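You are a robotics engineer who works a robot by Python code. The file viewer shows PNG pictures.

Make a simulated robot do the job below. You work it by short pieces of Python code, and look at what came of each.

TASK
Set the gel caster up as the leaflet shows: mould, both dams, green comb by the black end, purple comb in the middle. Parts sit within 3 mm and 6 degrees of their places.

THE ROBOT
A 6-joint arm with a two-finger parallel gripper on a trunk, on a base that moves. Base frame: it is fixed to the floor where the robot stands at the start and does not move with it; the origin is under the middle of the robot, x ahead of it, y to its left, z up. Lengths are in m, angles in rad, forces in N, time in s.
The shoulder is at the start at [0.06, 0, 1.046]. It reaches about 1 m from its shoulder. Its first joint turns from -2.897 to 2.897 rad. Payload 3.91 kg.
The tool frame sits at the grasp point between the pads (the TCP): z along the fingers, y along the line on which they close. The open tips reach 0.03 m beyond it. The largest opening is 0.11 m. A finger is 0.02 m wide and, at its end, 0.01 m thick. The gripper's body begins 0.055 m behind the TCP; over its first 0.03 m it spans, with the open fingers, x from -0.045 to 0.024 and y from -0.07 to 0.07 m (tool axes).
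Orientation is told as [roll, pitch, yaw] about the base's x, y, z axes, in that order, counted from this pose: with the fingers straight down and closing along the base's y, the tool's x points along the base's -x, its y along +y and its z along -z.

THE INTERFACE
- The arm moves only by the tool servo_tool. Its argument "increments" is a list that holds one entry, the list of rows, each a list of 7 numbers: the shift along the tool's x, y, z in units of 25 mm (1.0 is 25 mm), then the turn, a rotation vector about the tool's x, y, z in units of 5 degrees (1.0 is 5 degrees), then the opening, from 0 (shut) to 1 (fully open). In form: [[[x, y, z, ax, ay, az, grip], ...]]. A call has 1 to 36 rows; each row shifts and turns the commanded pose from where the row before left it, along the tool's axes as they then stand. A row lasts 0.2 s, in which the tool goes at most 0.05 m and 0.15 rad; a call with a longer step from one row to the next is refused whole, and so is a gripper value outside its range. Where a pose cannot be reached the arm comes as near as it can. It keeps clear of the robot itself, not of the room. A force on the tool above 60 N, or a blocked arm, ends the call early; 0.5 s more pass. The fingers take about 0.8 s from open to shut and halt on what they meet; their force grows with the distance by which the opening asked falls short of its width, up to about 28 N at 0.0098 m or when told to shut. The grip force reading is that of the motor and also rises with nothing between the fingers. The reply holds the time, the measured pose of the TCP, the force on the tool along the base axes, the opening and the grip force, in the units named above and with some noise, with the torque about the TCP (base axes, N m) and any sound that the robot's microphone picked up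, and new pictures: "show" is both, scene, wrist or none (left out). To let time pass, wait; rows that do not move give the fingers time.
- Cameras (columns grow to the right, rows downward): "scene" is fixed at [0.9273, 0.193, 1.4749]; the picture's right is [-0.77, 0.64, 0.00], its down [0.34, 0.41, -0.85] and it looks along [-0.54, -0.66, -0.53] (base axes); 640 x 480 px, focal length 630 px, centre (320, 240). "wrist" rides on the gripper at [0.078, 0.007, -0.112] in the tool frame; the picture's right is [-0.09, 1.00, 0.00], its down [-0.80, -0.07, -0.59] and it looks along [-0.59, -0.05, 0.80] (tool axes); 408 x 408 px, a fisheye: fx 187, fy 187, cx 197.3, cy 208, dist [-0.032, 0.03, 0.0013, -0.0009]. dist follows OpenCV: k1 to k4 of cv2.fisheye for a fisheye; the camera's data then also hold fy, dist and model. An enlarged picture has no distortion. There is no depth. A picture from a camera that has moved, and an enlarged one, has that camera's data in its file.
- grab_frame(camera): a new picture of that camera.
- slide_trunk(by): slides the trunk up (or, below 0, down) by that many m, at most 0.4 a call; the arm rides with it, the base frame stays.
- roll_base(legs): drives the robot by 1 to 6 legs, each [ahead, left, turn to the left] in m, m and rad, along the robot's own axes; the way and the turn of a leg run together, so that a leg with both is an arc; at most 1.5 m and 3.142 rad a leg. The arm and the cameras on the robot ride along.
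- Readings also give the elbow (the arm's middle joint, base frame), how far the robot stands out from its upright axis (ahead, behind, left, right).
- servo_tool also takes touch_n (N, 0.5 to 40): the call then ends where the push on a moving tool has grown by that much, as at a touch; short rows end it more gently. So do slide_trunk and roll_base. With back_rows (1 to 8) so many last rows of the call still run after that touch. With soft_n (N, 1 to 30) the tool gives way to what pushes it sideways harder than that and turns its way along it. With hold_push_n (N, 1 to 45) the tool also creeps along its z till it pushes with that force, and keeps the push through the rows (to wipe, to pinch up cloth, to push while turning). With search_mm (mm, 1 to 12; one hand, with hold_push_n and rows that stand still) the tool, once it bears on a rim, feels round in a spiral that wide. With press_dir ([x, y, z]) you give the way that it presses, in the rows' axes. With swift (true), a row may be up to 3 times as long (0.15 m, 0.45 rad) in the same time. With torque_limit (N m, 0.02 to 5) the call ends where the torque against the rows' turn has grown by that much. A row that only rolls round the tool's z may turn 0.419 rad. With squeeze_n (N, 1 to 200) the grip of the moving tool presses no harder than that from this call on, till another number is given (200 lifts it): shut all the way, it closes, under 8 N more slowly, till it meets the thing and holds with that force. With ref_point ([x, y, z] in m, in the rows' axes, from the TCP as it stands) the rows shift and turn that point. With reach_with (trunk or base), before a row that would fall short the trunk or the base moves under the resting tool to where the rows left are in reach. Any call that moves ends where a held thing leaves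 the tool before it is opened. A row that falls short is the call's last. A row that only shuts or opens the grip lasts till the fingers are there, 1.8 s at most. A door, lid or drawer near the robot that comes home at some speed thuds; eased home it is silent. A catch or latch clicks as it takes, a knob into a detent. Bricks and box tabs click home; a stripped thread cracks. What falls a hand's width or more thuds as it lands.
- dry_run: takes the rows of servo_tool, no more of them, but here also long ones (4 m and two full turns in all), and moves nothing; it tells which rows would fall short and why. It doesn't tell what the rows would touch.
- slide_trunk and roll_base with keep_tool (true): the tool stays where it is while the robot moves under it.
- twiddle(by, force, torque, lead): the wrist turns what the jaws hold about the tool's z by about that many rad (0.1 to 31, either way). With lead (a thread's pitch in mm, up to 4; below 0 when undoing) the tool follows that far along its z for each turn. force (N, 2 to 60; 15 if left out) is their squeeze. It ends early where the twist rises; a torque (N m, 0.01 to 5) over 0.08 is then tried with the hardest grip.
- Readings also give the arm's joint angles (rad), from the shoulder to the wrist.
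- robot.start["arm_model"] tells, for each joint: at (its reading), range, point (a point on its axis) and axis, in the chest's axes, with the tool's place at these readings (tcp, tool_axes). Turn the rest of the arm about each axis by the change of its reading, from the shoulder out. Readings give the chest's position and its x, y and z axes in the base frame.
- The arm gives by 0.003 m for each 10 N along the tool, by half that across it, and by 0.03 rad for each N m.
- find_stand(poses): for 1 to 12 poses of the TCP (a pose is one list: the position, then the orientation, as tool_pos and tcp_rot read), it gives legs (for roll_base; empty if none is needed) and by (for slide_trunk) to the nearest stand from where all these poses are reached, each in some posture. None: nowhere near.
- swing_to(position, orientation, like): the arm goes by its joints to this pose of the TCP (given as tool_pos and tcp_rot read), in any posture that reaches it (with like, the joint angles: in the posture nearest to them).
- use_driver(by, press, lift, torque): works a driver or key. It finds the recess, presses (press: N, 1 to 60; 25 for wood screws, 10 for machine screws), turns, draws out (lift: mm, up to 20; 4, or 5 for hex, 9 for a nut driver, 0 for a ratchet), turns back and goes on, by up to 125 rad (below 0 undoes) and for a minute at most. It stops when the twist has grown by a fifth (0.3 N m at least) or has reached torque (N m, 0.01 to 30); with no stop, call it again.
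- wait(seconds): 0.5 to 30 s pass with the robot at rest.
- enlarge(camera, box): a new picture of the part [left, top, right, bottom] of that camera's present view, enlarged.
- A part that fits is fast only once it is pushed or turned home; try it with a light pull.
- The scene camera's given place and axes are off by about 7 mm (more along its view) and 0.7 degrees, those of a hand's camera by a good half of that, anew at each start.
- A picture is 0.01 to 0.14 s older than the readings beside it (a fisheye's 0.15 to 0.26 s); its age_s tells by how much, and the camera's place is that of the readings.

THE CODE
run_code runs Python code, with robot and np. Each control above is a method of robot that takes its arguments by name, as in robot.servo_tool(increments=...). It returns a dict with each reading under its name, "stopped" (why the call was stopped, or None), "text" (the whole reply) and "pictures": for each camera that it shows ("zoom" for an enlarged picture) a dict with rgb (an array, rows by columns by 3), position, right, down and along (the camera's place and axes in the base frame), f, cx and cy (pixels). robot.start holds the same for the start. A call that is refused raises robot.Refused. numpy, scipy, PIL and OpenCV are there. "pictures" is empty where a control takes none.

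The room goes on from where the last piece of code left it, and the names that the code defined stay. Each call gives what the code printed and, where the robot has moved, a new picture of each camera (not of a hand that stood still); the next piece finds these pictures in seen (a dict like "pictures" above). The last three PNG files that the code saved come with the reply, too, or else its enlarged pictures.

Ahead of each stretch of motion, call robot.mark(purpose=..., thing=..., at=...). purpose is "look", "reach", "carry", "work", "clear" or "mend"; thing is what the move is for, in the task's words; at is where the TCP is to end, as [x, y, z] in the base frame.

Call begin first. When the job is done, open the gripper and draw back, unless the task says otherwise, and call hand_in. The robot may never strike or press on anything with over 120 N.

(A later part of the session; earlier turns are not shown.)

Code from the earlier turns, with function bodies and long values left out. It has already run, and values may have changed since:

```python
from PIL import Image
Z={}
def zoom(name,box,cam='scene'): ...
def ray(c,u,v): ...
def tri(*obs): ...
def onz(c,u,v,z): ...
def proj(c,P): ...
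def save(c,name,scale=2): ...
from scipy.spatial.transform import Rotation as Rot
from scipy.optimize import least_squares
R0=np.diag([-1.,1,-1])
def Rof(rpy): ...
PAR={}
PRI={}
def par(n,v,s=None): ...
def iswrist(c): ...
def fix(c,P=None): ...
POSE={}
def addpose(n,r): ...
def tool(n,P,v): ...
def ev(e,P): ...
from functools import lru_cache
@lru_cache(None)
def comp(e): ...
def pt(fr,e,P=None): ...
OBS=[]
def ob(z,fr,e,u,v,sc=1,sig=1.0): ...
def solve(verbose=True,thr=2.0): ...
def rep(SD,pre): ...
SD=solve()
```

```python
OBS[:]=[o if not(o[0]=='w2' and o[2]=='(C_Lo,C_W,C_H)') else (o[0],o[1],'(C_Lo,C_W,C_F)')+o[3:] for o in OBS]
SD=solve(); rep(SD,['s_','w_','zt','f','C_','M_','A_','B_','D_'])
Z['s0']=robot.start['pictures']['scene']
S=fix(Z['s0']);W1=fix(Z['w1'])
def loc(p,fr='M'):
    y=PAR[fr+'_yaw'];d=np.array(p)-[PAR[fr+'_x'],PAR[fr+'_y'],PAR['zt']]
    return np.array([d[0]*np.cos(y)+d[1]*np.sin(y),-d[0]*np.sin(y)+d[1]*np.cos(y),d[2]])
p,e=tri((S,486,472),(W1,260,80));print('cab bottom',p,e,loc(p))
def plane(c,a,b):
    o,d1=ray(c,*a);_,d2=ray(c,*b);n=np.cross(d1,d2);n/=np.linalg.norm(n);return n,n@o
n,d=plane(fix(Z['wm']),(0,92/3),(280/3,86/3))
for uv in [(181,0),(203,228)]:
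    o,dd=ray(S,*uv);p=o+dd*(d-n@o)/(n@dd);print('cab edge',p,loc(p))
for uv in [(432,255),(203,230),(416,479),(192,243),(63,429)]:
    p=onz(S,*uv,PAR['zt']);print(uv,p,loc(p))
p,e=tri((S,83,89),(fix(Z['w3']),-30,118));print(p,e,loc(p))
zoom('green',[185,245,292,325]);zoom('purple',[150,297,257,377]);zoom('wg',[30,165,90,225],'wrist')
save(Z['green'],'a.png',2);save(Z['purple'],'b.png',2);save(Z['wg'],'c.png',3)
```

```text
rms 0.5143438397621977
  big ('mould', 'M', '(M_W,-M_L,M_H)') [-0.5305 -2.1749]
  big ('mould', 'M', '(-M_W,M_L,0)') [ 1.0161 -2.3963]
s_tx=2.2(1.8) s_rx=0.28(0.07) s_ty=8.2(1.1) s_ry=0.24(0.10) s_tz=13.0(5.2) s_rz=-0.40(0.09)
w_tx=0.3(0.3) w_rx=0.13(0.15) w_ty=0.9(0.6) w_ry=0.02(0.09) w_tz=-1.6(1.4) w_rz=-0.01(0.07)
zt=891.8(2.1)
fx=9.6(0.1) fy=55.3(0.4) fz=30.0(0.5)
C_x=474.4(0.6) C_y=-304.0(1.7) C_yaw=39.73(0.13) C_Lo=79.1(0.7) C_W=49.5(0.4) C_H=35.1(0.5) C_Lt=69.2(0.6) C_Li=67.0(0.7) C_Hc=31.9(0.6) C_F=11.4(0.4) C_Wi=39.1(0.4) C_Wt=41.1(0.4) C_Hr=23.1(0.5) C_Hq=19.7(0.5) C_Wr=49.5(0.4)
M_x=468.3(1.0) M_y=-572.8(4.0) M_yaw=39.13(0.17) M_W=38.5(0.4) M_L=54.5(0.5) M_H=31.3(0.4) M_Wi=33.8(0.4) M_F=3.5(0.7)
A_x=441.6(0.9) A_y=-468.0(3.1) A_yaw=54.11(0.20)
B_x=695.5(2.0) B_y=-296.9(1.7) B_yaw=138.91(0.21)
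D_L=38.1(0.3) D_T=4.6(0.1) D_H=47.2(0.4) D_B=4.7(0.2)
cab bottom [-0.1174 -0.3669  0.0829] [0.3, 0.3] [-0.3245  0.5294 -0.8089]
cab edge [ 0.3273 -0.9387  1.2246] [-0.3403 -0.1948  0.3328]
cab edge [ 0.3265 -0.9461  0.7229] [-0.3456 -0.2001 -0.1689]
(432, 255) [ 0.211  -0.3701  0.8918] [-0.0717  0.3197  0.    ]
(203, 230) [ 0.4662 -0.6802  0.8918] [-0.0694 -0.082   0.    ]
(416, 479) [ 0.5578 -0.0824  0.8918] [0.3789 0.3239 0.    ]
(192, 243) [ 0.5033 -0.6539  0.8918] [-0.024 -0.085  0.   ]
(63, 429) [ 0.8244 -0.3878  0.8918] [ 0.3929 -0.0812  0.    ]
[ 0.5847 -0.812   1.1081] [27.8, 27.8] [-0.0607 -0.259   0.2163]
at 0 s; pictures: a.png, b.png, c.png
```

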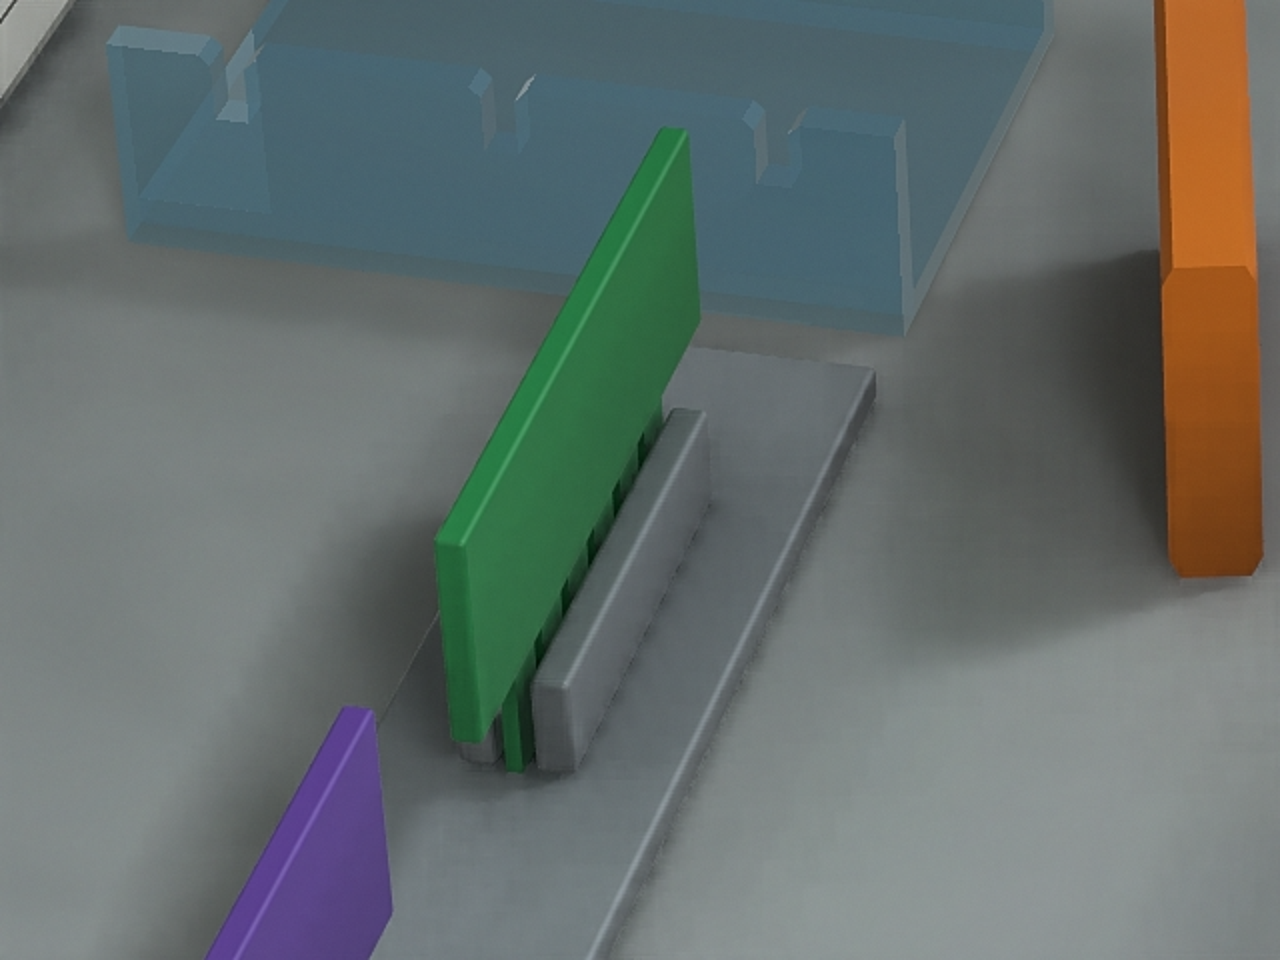

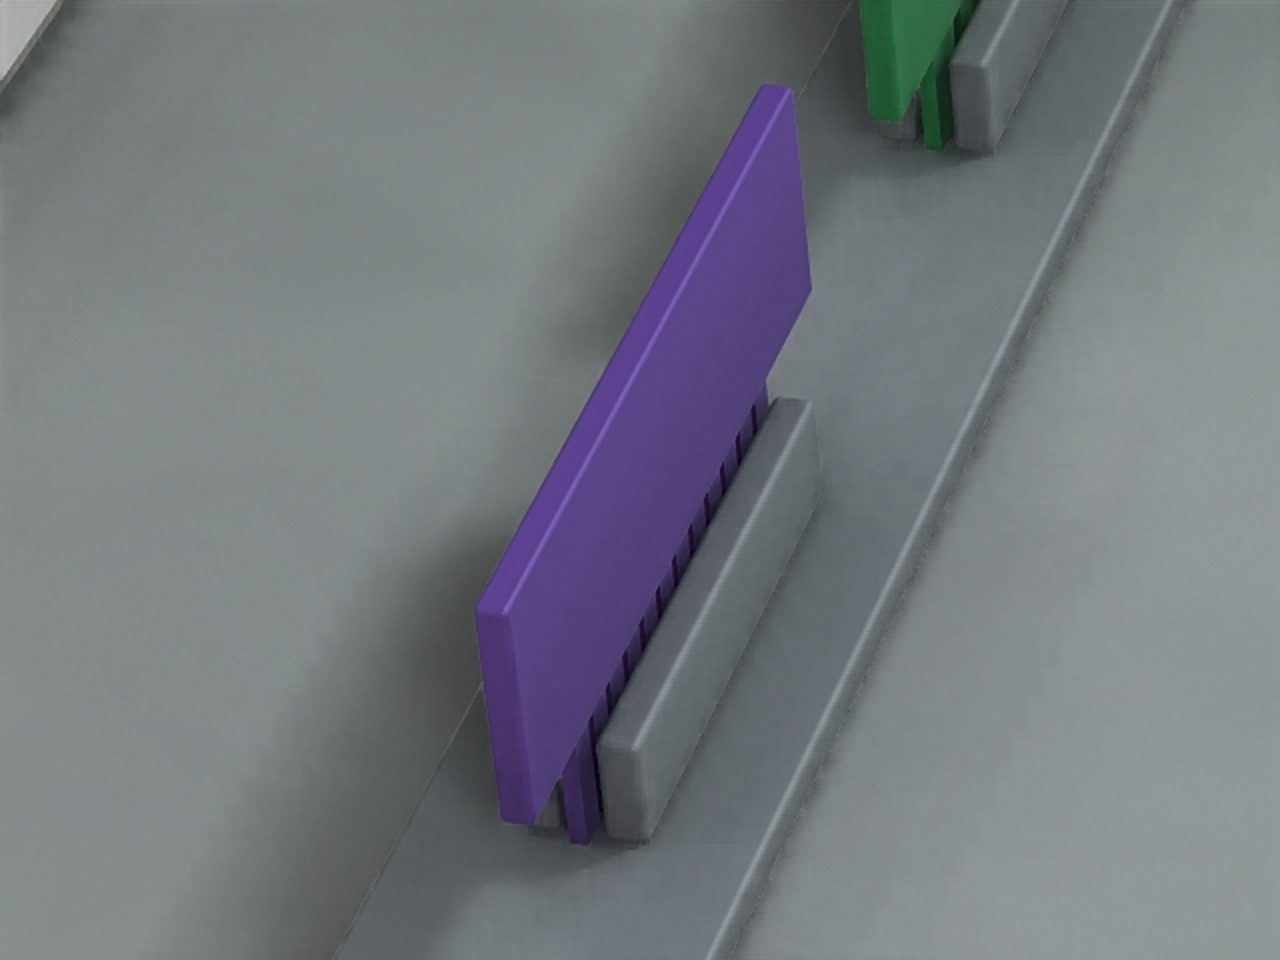

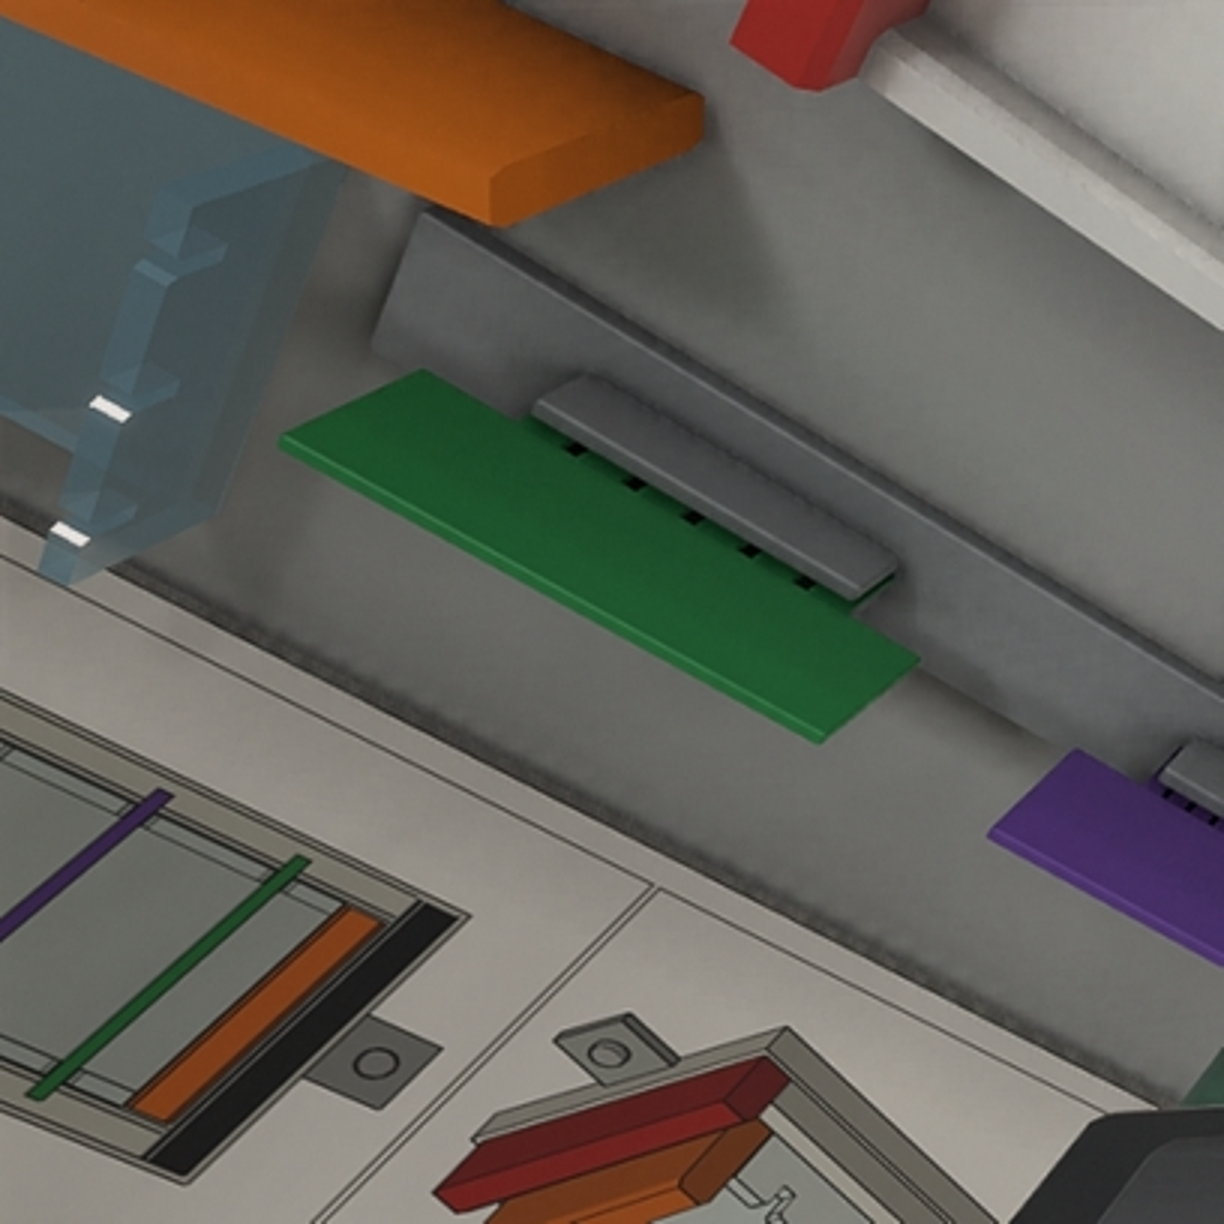

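```python
for n,v in dict(G_x=.538,G_y=-.48,G_yaw=.69,P_x=.62,P_y=-.41,P_yaw=.69,K_L=.045,K_T=.002,K_H=.05,K_S=.02,K_Lt=.03,K_Tt=.001,K_B=.004).items(): par(n,v,0.2)
for z,fr,pts in [('green','G',[(663,127),(689,129),(436,541),(468,544),(451,740),(482,743),(701,322),(506,771),(524,772)]),('purple','P',[(762,84),(793,87),(476,610),(511,614),(501,823),(535,826),(812,291),(570,844),(590,846)])]:
    for e,(u,v) in zip(['(-K_L,-K_T,K_H)','(-K_L,K_T,K_H)','(K_L,-K_T,K_H)','(K_L,K_T,K_H)','(K_L,-K_T,K_S)','(K_L,K_T,K_S)','(-K_L,K_T,K_S)','(K_Lt,-K_Tt,K_B)','(K_Lt,K_Tt,K_B)'],pts): ob(z,fr,e,u,v,2)
ob('wg','G','(-K_L,K_T,K_H)',279,436,3);ob('wg','G','(K_L,-K_T,K_H)',820,744,3);ob('wg','G','(-K_L,K_T,K_S)',422,368,3);ob('wg','G','(K_L,K_T,K_S)',921,657,3)
ob('wg','P','(-K_L,K_T,K_H)',988,831,3);ob('wg','P','(-K_L,K_T,K_S)',1077,749,3)
SD=solve(); rep(SD,['s_','w_','zt','f','C_','M_','A_','B_','D_','G_','P_','K_'])

CMD={'p':np.array(robot.start['tool_pos']),'R':Rof(robot.start['tcp_rot']),'g':1.0}
def Ryaw(y): return Rof([0,0,y])
def rows_from(poses):
    p,R=CMD['p'].copy(),CMD['R'].copy(); rows=[]
    for q,Q,g in poses:
        rows.append([*(R.T@(q-p)/0.025),*(Rot.from_matrix(R.T@Q).as_rotvec()/np.radians(5)),float(np.clip(g,0,1))]); p,R=q,Q
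    return [[ [float(x) for x in r] for r in rows]]
def path(wps,R1=None,g1=None,step=0.035,astep=0.11,rot_span=(0,1),g_span=(0,1),nmin=2,rad=0.03):
    pts=[CMD['p']]+[np.array(w,float) for w in wps]; D=[pts[0]]
    for i in range(1,len(pts)-1):
        a,b,c=pts[i-1],pts[i],pts[i+1]; la,lc=np.linalg.norm(b-a),np.linalg.norm(c-b)
        s=b+(a-b)/la*min(rad,la*0.45); e=b+(c-b)/lc*min(rad,lc*0.45)
        for t in np.linspace(0,1,12): D.append((1-t)**2*s+2*t*(1-t)*b+t*t*e)
    D.append(pts[-1]); D=np.array(D); L=np.r_[0,np.cumsum(np.linalg.norm(np.diff(D,axis=0),axis=1))]
    Ra=CMD['R']; R1=Ra if R1 is None else R1; rv=Rot.from_matrix(R1@Ra.T).as_rotvec(); g0=CMD['g']; g1=g0 if g1 is None else g1
    for n in range(nmin,37):
        t=(np.arange(n)+.5)/n; w=np.minimum(1,np.minimum(t,1-t)/0.25+0.1); s=np.cumsum(w)/w.sum()
        fr=np.clip((s-rot_span[0])/(rot_span[1]-rot_span[0]),0,1)
        if np.diff(np.r_[0,s]).max()*L[-1]<=step and np.diff(np.r_[0,fr]).max()*np.linalg.norm(rv)<=astep: break
    fg=np.clip((s-g_span[0])/(g_span[1]-g_span[0]),0,1)
    return [(np.array([np.interp(a*L[-1],L,D[:,k]) for k in range(3)]),Rot.from_rotvec(rv*b).as_matrix()@Ra,g0+(g1-g0)*c) for a,b,c in zip(s,fr,fg)]
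def status(r):
    print('stopped:',r['stopped'],'| t',r['t'],'pos',r['tool_pos'],'rot',np.degrees(r['tcp_rot']),'F',r['wrist_force'],'T',r['wrist_torque'],'w',r['grip_width'],'gf',r['grasp_force'])
    print('  meas-cmd mm',(np.array(r['tool_pos'])-CMD['p'])*1000,'deg',np.degrees(Rot.from_matrix(Rof(r['tcp_rot'])@CMD['R'].T).as_rotvec()))
def run(poses,**kw):
    global LAST
    r=robot.servo_tool(increments=rows_from(poses),**kw); LAST=r
    CMD.update(p=poses[-1][0].copy(),R=poses[-1][1].copy(),g=poses[-1][2]); status(r)
    if r['stopped']: CMD.update(p=np.array(r['tool_pos']),R=Rof(r['tcp_rot']))
    return r
tgt=np.array([PAR['M_x'],PAR['M_y'],PAR['zt']+0.105]); Rm=Ryaw(PAR['M_yaw']-np.pi/2)
ps=path([tgt],Rm,0.9)
print(len(ps),robot.dry_run(increments=rows_from(ps))['text'])
```

```text
rms 0.5377029317368824
  big ('mould', 'M', '(M_W,-M_L,M_H)') [-0.5018 -2.1991]
  big ('mould', 'M', '(-M_W,M_L,0)') [ 0.9747 -2.401 ]
s_tx=2.1(1.8) s_rx=0.30(0.07) s_ty=8.5(1.0) s_ry=0.25(0.10) s_tz=13.1(5.2) s_rz=-0.43(0.08)
w_tx=0.3(0.3) w_rx=0.20(0.14) w_ty=1.1(0.5) w_ry=0.03(0.09) w_tz=-1.6(1.4) w_rz=-0.01(0.07)
zt=891.7(2.1)
fx=9.6(0.1) fy=55.3(0.4) fz=30.0(0.5)
C_x=474.2(0.6) C_y=-304.2(1.7) C_yaw=39.75(0.12) C_Lo=79.1(0.7) C_W=49.5(0.4) C_H=35.1(0.5) C_Lt=69.3(0.6) C_Li=67.0(0.7) C_Hc=31.9(0.6) C_F=11.5(0.4) C_Wi=39.1(0.4) C_Wt=41.1(0.4) C_Hr=23.2(0.5) C_Hq=19.8(0.5) C_Wr=49.5(0.4)
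M_x=468.2(0.9) M_y=-573.0(4.0) M_yaw=39.16(0.17) M_W=38.5(0.4) M_L=54.5(0.5) M_H=31.3(0.4) M_Wi=33.8(0.4) M_F=3.5(0.7)
A_x=441.4(0.8) A_y=-468.2(3.1) A_yaw=54.13(0.20)
B_x=695.3(2.0) B_y=-296.9(1.7) B_yaw=138.95(0.20)
D_L=38.1(0.3) D_T=4.6(0.1) D_H=47.2(0.4) D_B=4.6(0.2)
G_x=534.5(0.9) G_y=-472.6(3.1) G_yaw=39.84(0.18)
P_x=629.2(1.4) P_y=-393.9(2.5) P_yaw=39.91(0.18)
K_L=45.3(0.4) K_T=1.8(0.1) K_H=49.9(0.7) K_S=20.7(0.6) K_Lt=31.1(0.4) K_Tt=1.1(0.1) K_B=5.1(0.7)
18 every row is in reach
at 0 s; pictures: scene, wrist
```

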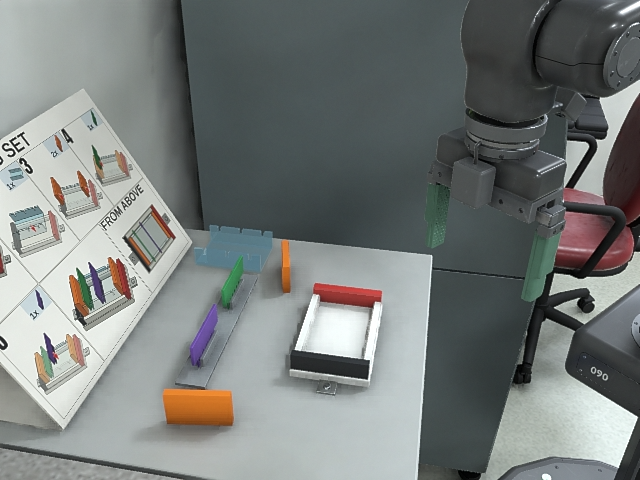

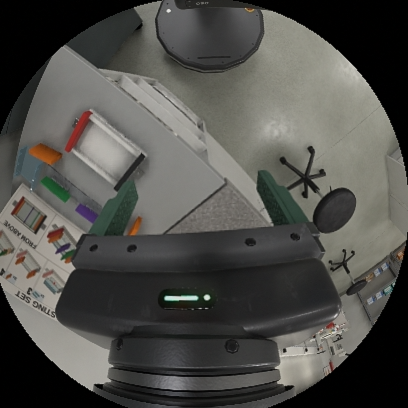

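```python
robot.mark(purpose='reach',thing='mould',at=[PAR['M_x'],PAR['M_y'],PAR['zt']+0.047])
r=run(ps+[ps[-1]]); print(r['text'])
```

```text
stopped: None | t 4.7 pos [0.468, -0.5717, 0.9986] rot [  0.      -0.1146 -50.9932] F [-0.1, 0.5, 0.4] T [0.0, -0.01, 0.01] w 0.0999 gf 0.1
  meas-cmd mm [-0.1732  1.3276  1.8649] deg [-0.0889 -0.0722 -0.1545]
t: 4.7
tool_pos: [0.468, -0.5717, 0.9986]
tcp_rot: [0.0, -0.002, -0.89]
wrist_force: [-0.1, 0.5, 0.4]
wrist_torque: [0.0, -0.01, 0.01]
grip_width: 0.0999
grasp_force: 0.1
joint angles: [0.857, 1.049, 0.0, 0.661, 0.0, 1.426, 0.031]
elbow: [0.2877, -0.2636, 1.3027]
joints allow a turn about the tool's z of: [2.967, -2.967]
trunk travel left (down, up): [-0.461, 0.079]
robot x, y, heading: [0.0016, 0.001, -0.003]
stands out: [0.568, 0.28, 0.28, 0.626]
chest position: [0.0007, -0.0014, 1.0467]
chest axes: [[1.0, 0.0, -0.001], [0.0, 1.0, 0.0019], [0.001, -0.0019, 1.0]]
at 5 s; pictures: scene, wrist
```

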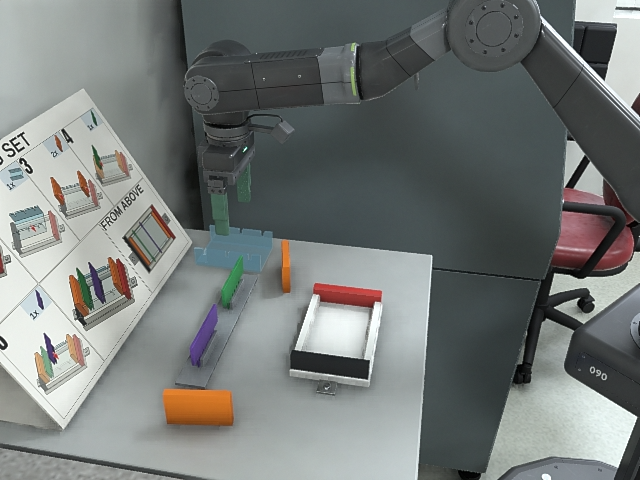

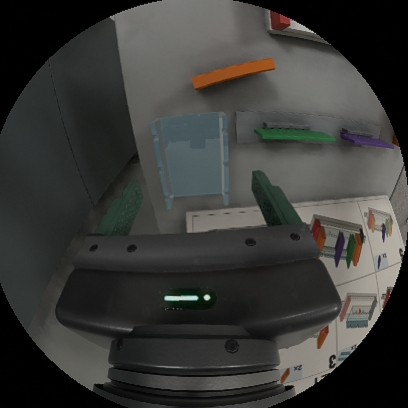

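```python
addpose('p1',r)
def wz(name,box,pose):
    zoom(name,box,'wrist'); Z[name]['pose']=pose; return Z[name]
for i in range(3):
    g=robot.grab_frame(camera='wrist'); print(g['text'], g['pictures']['wrist']['position'],g['pictures']['wrist']['along'])
def camtool(c,r):
    R=Rof(r['tcp_rot']); return R.T@(c['position']-np.array(r['tool_pos'])), R.T@c['right'],R.T@c['along']
print(camtool(g['pictures']['wrist'],r)); print(camtool(Z['w1'],robot.start))
def marks(z,items,name,sc=3):
    c=fix(Z[z]); im=np.array(Image.fromarray(Z[z]['rgb']).resize((Z[z]['rgb'].shape[1]*sc,Z[z]['rgb'].shape[0]*sc),Image.BICUBIC))
    for fr,e in items:
        q=proj(c,pt(fr,e))[0]*sc
        if 0<=q[0]<im.shape[1] and 0<=q[1]<im.shape[0]: print(z,fr,e,q.round(1))
    Image.fromarray(im).save(name)
wz('m1',[138,105,246,213],'p1'); wz('g1',[185,45,345,165],'p1'); zoom('f1',[180,170,287,250])
marks('m1',[('M',f'({a}M_W,{b}M_L,M_H)') for a in '-+' for b in '-+'],'a.png')
marks('g1',[('G',f'({a}K_L,K_T,K_H)') for a in '-+']+[('A',f'({a}D_L,{b}D_T,D_H)') for a in '-+' for b in '-+'],'b.png')
marks('f1',[('p1',f'({a}fx,{b}0.05,fz)') for a in '-+' for b in '-+'],'c.png',2)
```

```text
taken [ 0.4241 -0.5064  1.1087] [ 0.333  -0.4937 -0.8032]
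taken [ 0.4241 -0.5064  1.1087] [ 0.333  -0.4937 -0.8032]
taken [ 0.4241 -0.5064  1.1087] [ 0.333  -0.4937 -0.8032]
(array([ 0.0782,  0.007 , -0.1103]), array([-0.087 ,  0.9962,  0.0003]), array([-0.5916, -0.052 ,  0.8044]))
(array([ 0.0787,  0.0076, -0.1118]), array([-0.087 ,  0.9962, -0.0007]), array([-0.5905, -0.0509,  0.8054]))
m1 M (-M_W,-M_L,M_H) [ 404.9 1170.9]
m1 M (-M_W,+M_L,M_H) [196.5 226.6]
m1 M (+M_W,-M_L,M_H) [1010.  1126.7]
m1 M (+M_W,+M_L,M_H) [1033.4  141.8]
g1 G (-K_L,K_T,K_H) [274.4 928.4]
g1 G (+K_L,K_T,K_H) [606.2 893.2]
g1 A (-D_L,-D_T,D_H) [ 54.3 747.9]
g1 A (-D_L,+D_T,D_H) [ 41.4 702.4]
g1 A (+D_L,-D_T,D_H) [381.1 596.8]
g1 A (+D_L,+D_T,D_H) [380.8 538.5]
f1 p1 (-fx,-0.05,fz) [678.3 371. ]
f1 p1 (-fx,+0.05,fz) [436.3 729.7]
f1 p1 (+fx,-0.05,fz) [811.8 385.3]
f1 p1 (+fx,+0.05,fz) [580.6 746.4]
at 5 s; pictures: a.png, b.png, c.png
```

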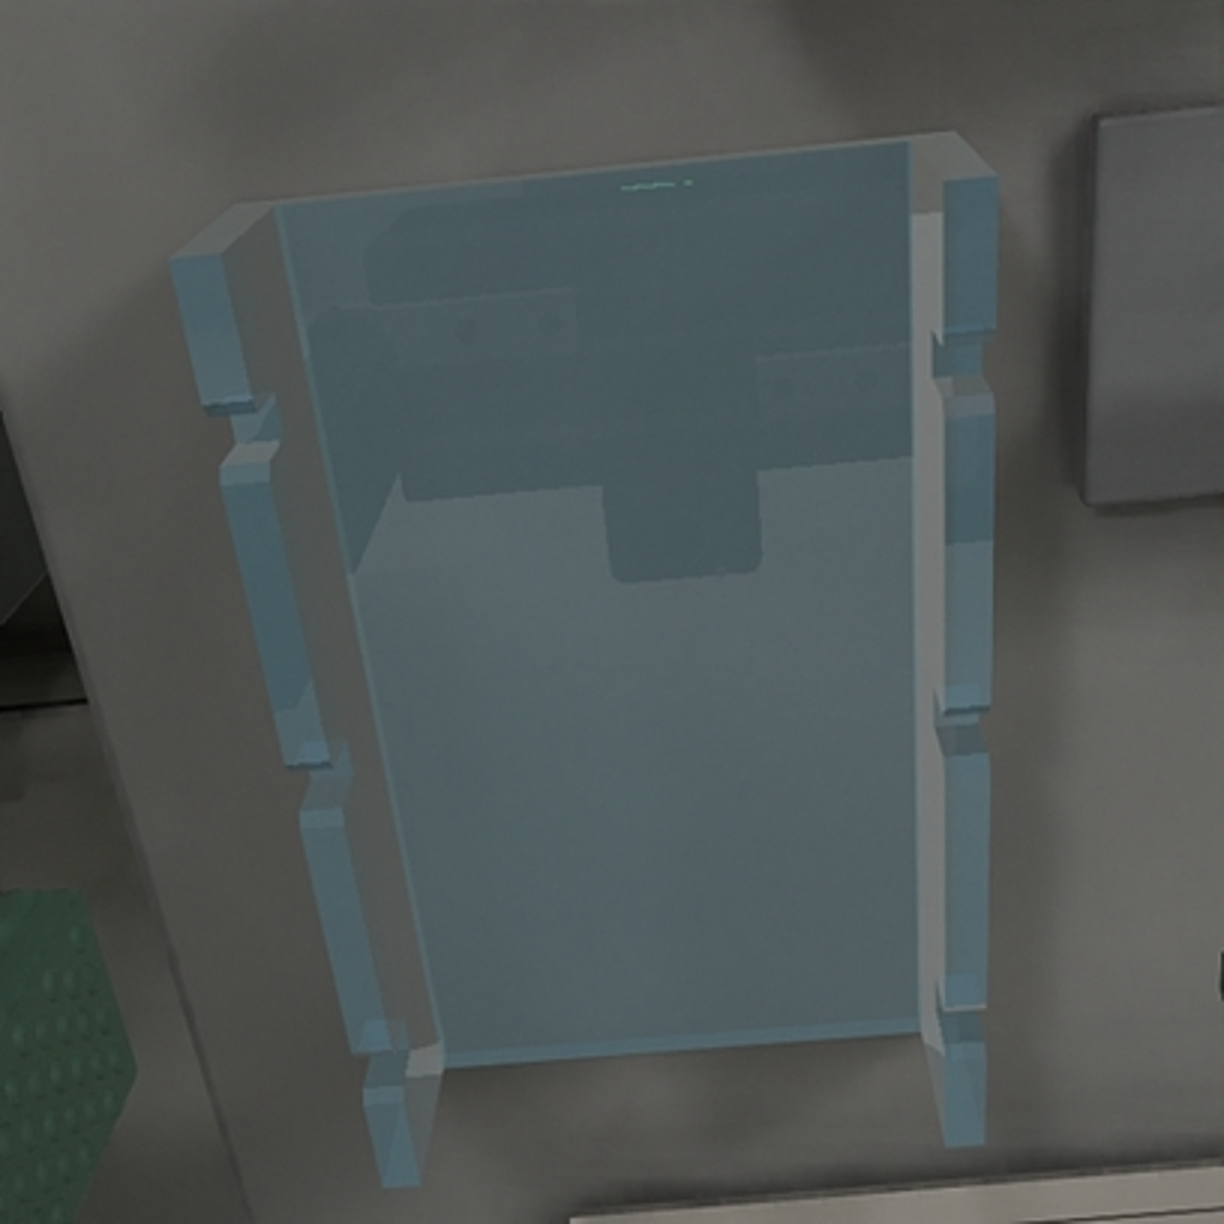

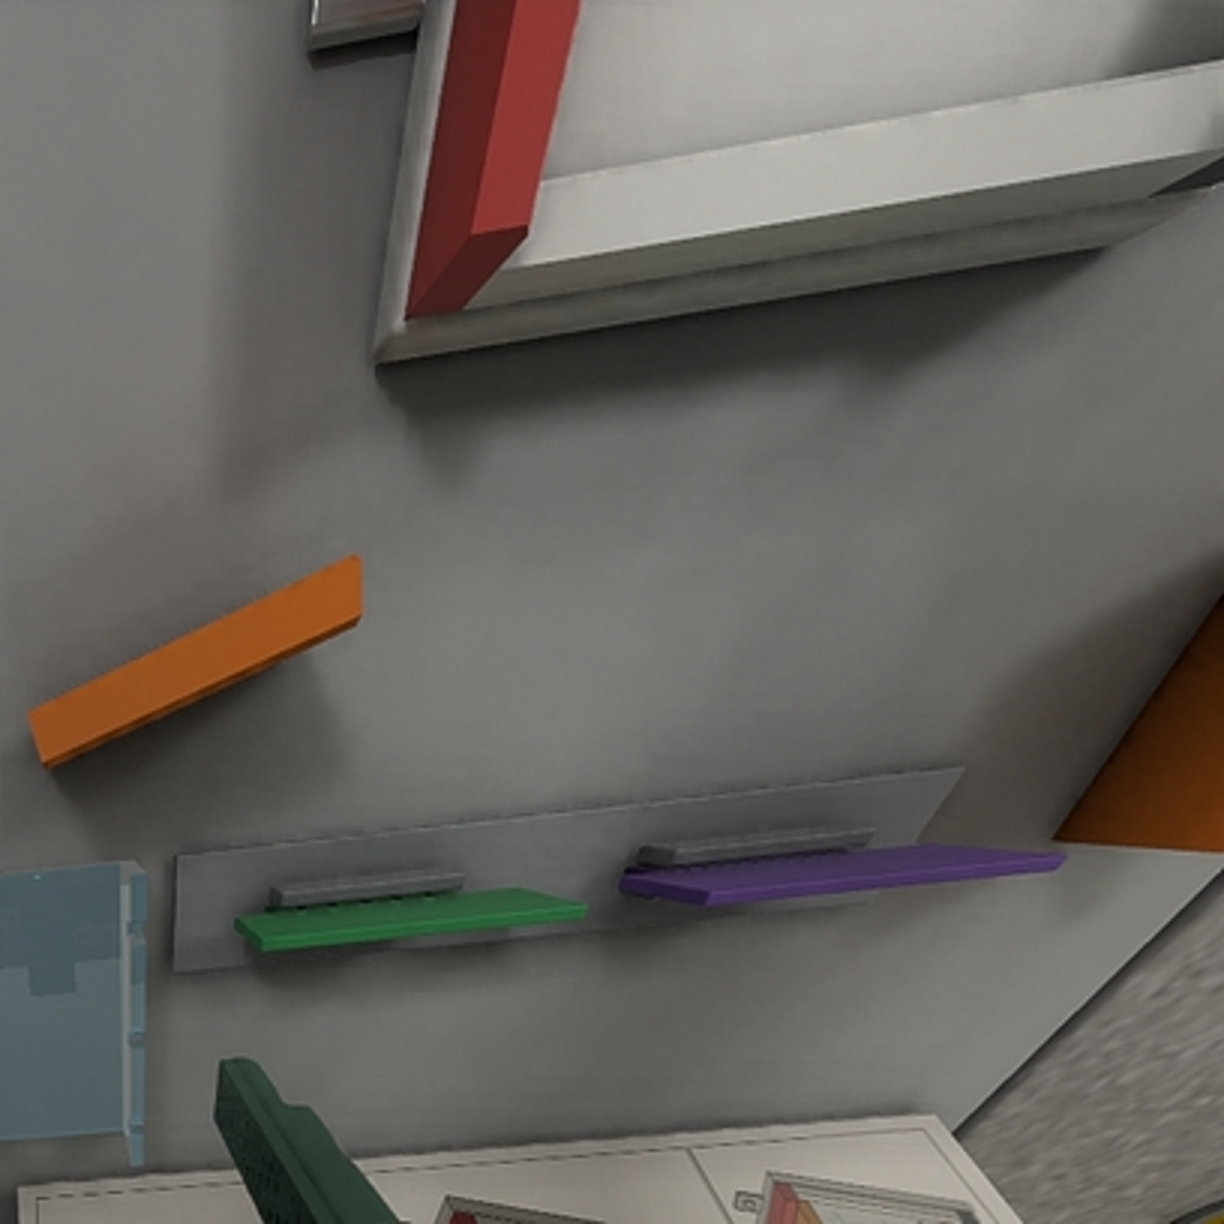

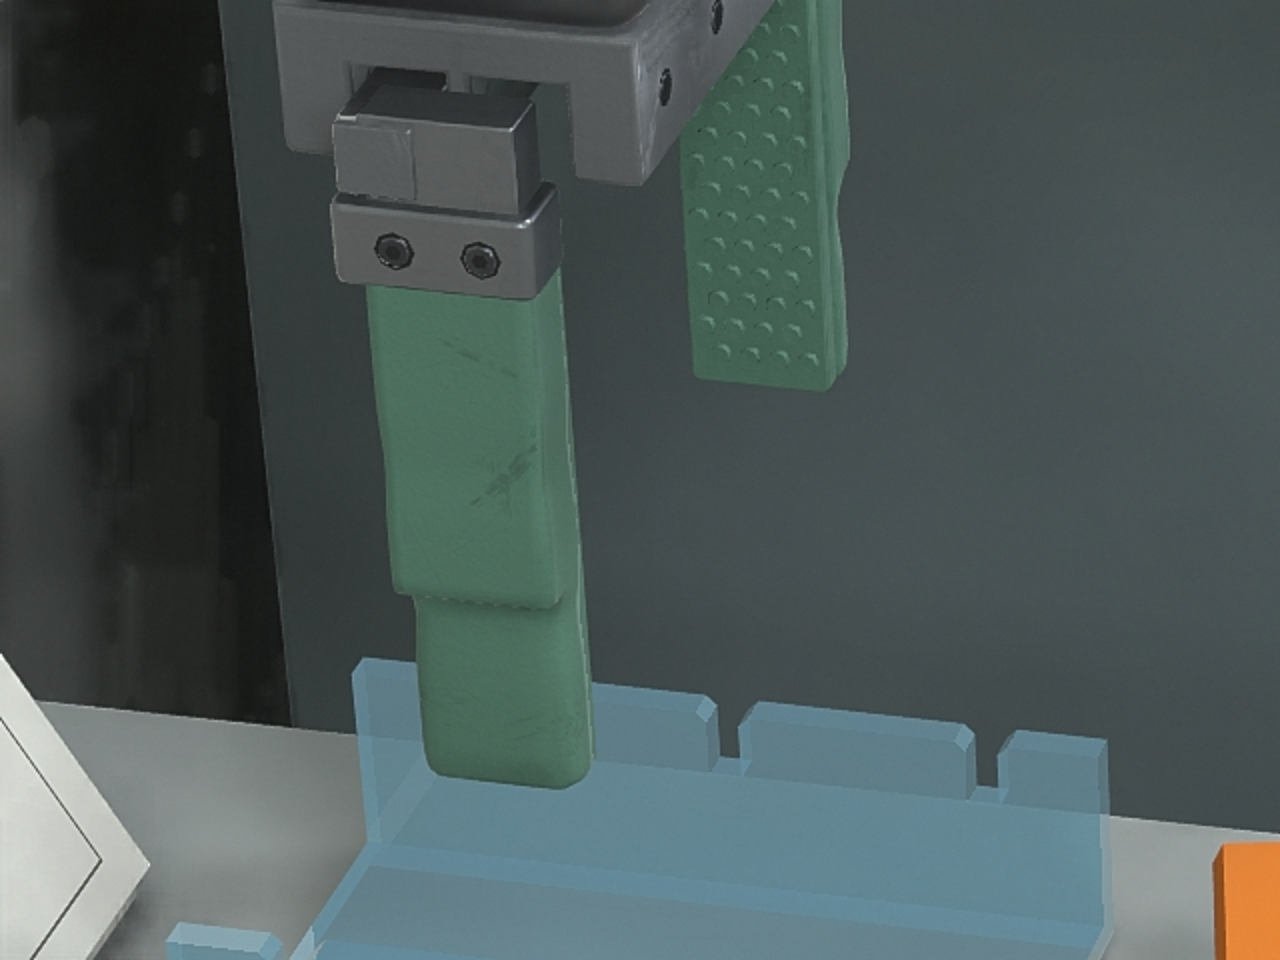

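```python
MP=np.array([0.0783,0.0072,-0.1118]); r_=np.array([-0.0872,0.9962,0]); a_=np.array([-0.591,-0.0517,0.805]); a_/=np.linalg.norm(a_); r_-=a_*(a_@r_); r_/=np.linalg.norm(r_)
MA=np.stack([r_,np.cross(a_,r_),a_],1)
def toolfromcam(c):
    A=np.stack([c['right'],c['down'],c['along']],1); U,_,Vt=np.linalg.svd(A); R=U@Vt@MA.T
    return np.array(c['position'])-R@MP,R
def now():
    return toolfromcam(robot.grab_frame(camera='wrist')['pictures']['wrist'])
def rpy(R): return Rot.from_matrix(R@R0.T).as_euler('xyz')
def addpose(n,r=None,c=None):
    p,R=toolfromcam(c) if c is not None else now()
    POSE[n]=(p,R,(r or LAST)['grip_width'])
    for a in 'xyz': par(n+'_t'+a,0,0.0003); par(n+'_r'+a,0,0.0007)
    print(n,p,np.degrees(rpy(R)),'minus cmd',(p-CMD['p'])*1000)
addpose('p0',robot.start,Z['w1']);addpose('p1',r,Z['m1'])
for e,u,v in [('(-M_W,M_L,M_H)',169,259),('(-M_Wi,M_L,M_H)',222,254),('(M_W,M_L,M_H)',999,175),('(M_Wi,M_L,M_H)',944,180),('(-M_W,-M_L,M_H)',383,1188),('(-M_Wi,-M_L,M_H)',421,1186),('(M_W,-M_L,M_H)',985,1144),('(M_Wi,-M_L,M_H)',946,1146),('(-M_W,M_L,0)',238,203),('(M_W,M_L,0)',954,130),('(-M_Wi,M_L,M_F)',276,207),('(M_Wi,M_L,M_F)',911,142)]: ob('m1','M',e,u,v,3)
for fr,e,u,v in [('A','(-D_L,D_T,D_H)',28,714),('A','(-D_L,-D_T,D_H)',42,762),('A','(D_L,D_T,D_H)',360,556),('A','(D_L,-D_T,D_H)',362,615),('C','(-C_Lo,-C_W,C_H)',470,235),('C','(-C_Lt,-C_W,C_H)',528,225),('C','(-C_Lo,-C_W,C_F)',405,320),('G','(-K_L,-K_T,K_H)',261,952),('G','(K_L,K_T,K_H)',588,904),('P','(-K_L,-K_T,K_H)',705,906),('P','(K_L,K_T,K_H)',1068,854)]: ob('g1',fr,e,u,v,3,0.7)
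ob('f1','p1','(-fx,-fy+0.005,fz)',694,378,2);ob('f1','p1','(fx,-fy+0.005,fz)',828,392,2)
ALL=['s_','w_','p','zt','f','C_','M_','A_','B_','D_','G_','P_','K_']
SD=solve(); rep(SD,ALL)
```

```text
p0 [ 0.4648 -0.1081  1.1404] [ 0.0445  0.0403 -0.0457] minus cmd [ -3.3575 464.9521 143.7043]
p1 [ 0.468  -0.572   0.9971] [ -0.0219  -0.1655 -50.9874] minus cmd [-0.2087  0.9779  0.3943]
rms 0.5994863335819938
  big ('mould', 'M', '(M_W,-M_L,M_H)') [-0.9176 -2.3885]
  big ('mould', 'M', '(-M_W,M_L,0)') [ 1.3459 -2.6231]
  big ('f1', 'p1', '(fx,-fy+0.005,fz)') [-2.0672  0.4228]
s_tx=2.2(1.0) s_rx=0.25(0.05) s_ty=7.8(0.9) s_ry=0.19(0.06) s_tz=7.7(1.2) s_rz=-0.45(0.06)
w_tx=1.1(0.2) w_rx=0.20(0.09) w_ty=0.7(0.4) w_ry=-0.03(0.05) w_tz=-2.4(0.5) w_rz=-0.00(0.05)
p0_tx=0.0(0.3) p0_rx=-0.01(0.03) p0_ty=-0.1(0.3) p0_ry=0.01(0.04) p0_tz=0.1(0.3) p0_rz=0.01(0.03) p1_tx=0.0(0.3) p1_rx=0.00(0.04) p1_ty=0.0(0.3) p1_ry=-0.01(0.04) p1_tz=-0.1(0.3) p1_rz=-0.01(0.04)
zt=889.3(0.6)
fx=9.7(0.1) fy=55.5(0.1) fz=30.0(0.5)
C_x=474.0(0.3) C_y=-305.2(0.3) C_yaw=39.80(0.08) C_Lo=79.7(0.1) C_W=49.9(0.1) C_H=35.8(0.2) C_Lt=69.8(0.2) C_Li=67.5(0.4) C_Hc=32.6(0.4) C_F=11.9(0.3) C_Wi=39.4(0.2) C_Wt=41.4(0.2) C_Hr=23.8(0.4) C_Hq=20.3(0.4) C_Wr=49.9(0.2)
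M_x=467.9(0.3) M_y=-576.8(0.4) M_yaw=39.13(0.09) M_W=38.9(0.1) M_L=55.1(0.1) M_H=31.5(0.2) M_Wi=34.0(0.1) M_F=3.6(0.6)
A_x=440.8(0.3) A_y=-470.8(0.3) A_yaw=54.12(0.16)
B_x=696.8(0.5) B_y=-298.1(0.4) B_yaw=138.99(0.18)
D_L=38.4(0.1) D_T=4.6(0.1) D_H=47.7(0.2) D_B=4.7(0.2)
G_x=534.8(0.3) G_y=-475.3(0.4) G_yaw=39.86(0.15)
P_x=630.1(0.4) P_y=-396.0(0.4) P_yaw=39.89(0.14)
K_L=45.6(0.1) K_T=1.8(0.1) K_H=50.4(0.3) K_S=20.9(0.3) K_Lt=31.3(0.4) K_Tt=1.1(0.1) K_B=5.1(0.4)
at 5 s; pictures: none, as the robot has not moved
```

```python
def sync():
    p,R=now(); print('sync',p,np.degrees(rpy(R)),'d',(p-CMD['p'])*1000); CMD.update(p=p,R=R)
def hold(g=None,n=1): return [(CMD['p'].copy(),CMD['R'].copy(),CMD['g'] if g is None else g)]*n
sync()
tgt=np.array([PAR['M_x'],PAR['M_y'],PAR['zt']+0.0465]); Rm=Ryaw(PAR['M_yaw']-np.pi/2)
robot.mark(purpose='reach',thing='mould',at=tgt.tolist())
ps=path([tgt+[0,0,0.03],tgt],Rm,0.88,step=0.018)
r=run(ps); p,R=now(); print((p-tgt)*1000,np.degrees(rpy(R)))
if not r['stopped'] and np.linalg.norm(p-tgt)<0.0015:
    r=run(hold(0.0),squeeze_n=16)
```

```text
sync [ 0.468  -0.572   0.9971] [ -0.0219  -0.1655 -50.9874] d [-0.2087  0.9779  0.3943]
stopped: None | t 6.2 pos [0.4684, -0.5766, 0.9366] rot [  0.       0.     -50.9932] F [0.5, 0.1, 0.2] T [0.0, 0.02, -0.01] w 0.0968 gf 0.1
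  meas-cmd mm [0.5246 0.1788 0.7754] deg [-0.     -0.     -0.1251]
[ 0.3093 -0.5919  0.1858] [ -0.0608  -0.1481 -50.9871]
stopped: None | t 7.7 pos [0.4691, -0.5771, 0.9363] rot [  0.0573   0.4011 -50.7068] F [1.0, 0.3, 0.2] T [-0.03, -0.03, -0.03] w 0.0779 gf 14.2
  meas-cmd mm [ 1.2246 -0.3212  0.4754] deg [0.347  0.2092 0.1612]
at 8 s; pictures: scene, wrist
```

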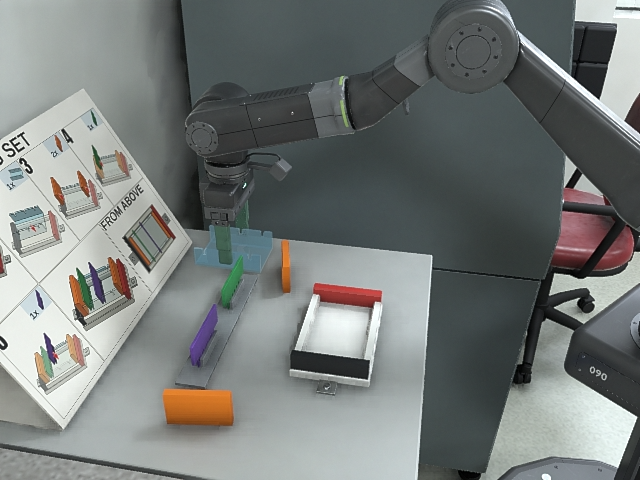

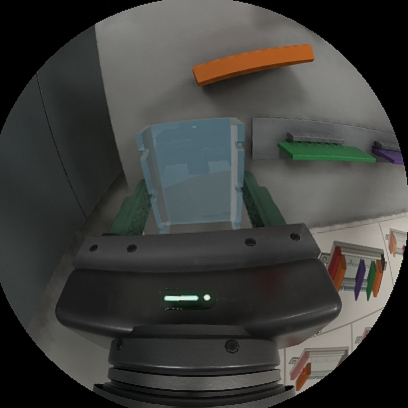

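```python
addpose('p2'); wz('m2',[128,105,256,233],'p2'); wz('a2',[185,30,325,110],'p2')
def cpos(a,b,h): return pt('C',(a,b,h))
goal=cpos(0,0,0.0465+PAR['C_F'])
robot.mark(purpose='carry',thing='mould',at=goal.tolist())
Rc=Ryaw(PAR['C_yaw'])
up=CMD['p']+[0,0,0.095]
ps=path([up,cpos(0,0,0.0465+0.085),cpos(0,0,0.0465+0.036)],Rc,0.0,step=0.028,rot_span=(0.2,0.88),rad=0.035)
print(len(ps),robot.dry_run(increments=rows_from(ps))['text'])
r=run(ps)
addpose('p3'); wz('m3',[115,85,275,245],'p3'); zoom('s3a',[283,262,403,352]); zoom('s3b',[275,305,395,395])
save(Z['m3'],'a.png',3);save(Z['s3a'],'b.png',2);save(Z['s3b'],'c.png',2)
```

```text
p2 [ 0.4678 -0.5777  0.9356] [ -0.0559   0.3155 -50.8748] minus cmd [-0.0261 -0.8976 -0.247 ]
27 every row is in reach
stopped: stopped in row 9: the held thing left the tool; the commanded pose is now the measured one | t 9.9 pos [0.4699, -0.5619, 1.0263] rot [ -0.1719   0.4011 -44.2896] F [-0.6, 1.0, -0.2] T [0.0, -0.01, -0.01] w 0.0677 gf 0.0
  meas-cmd mm [  -4.1163 -256.7086   54.4754] deg [ -0.171    0.4465 -84.0837]
p3 [ 0.4698 -0.5635  1.0275] [ -0.1559   0.19   -44.2987] minus cmd [-0.0665 -1.5963  1.161 ]
at 10 s; pictures: scene, wrist, a.png, b.png, c.png
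```

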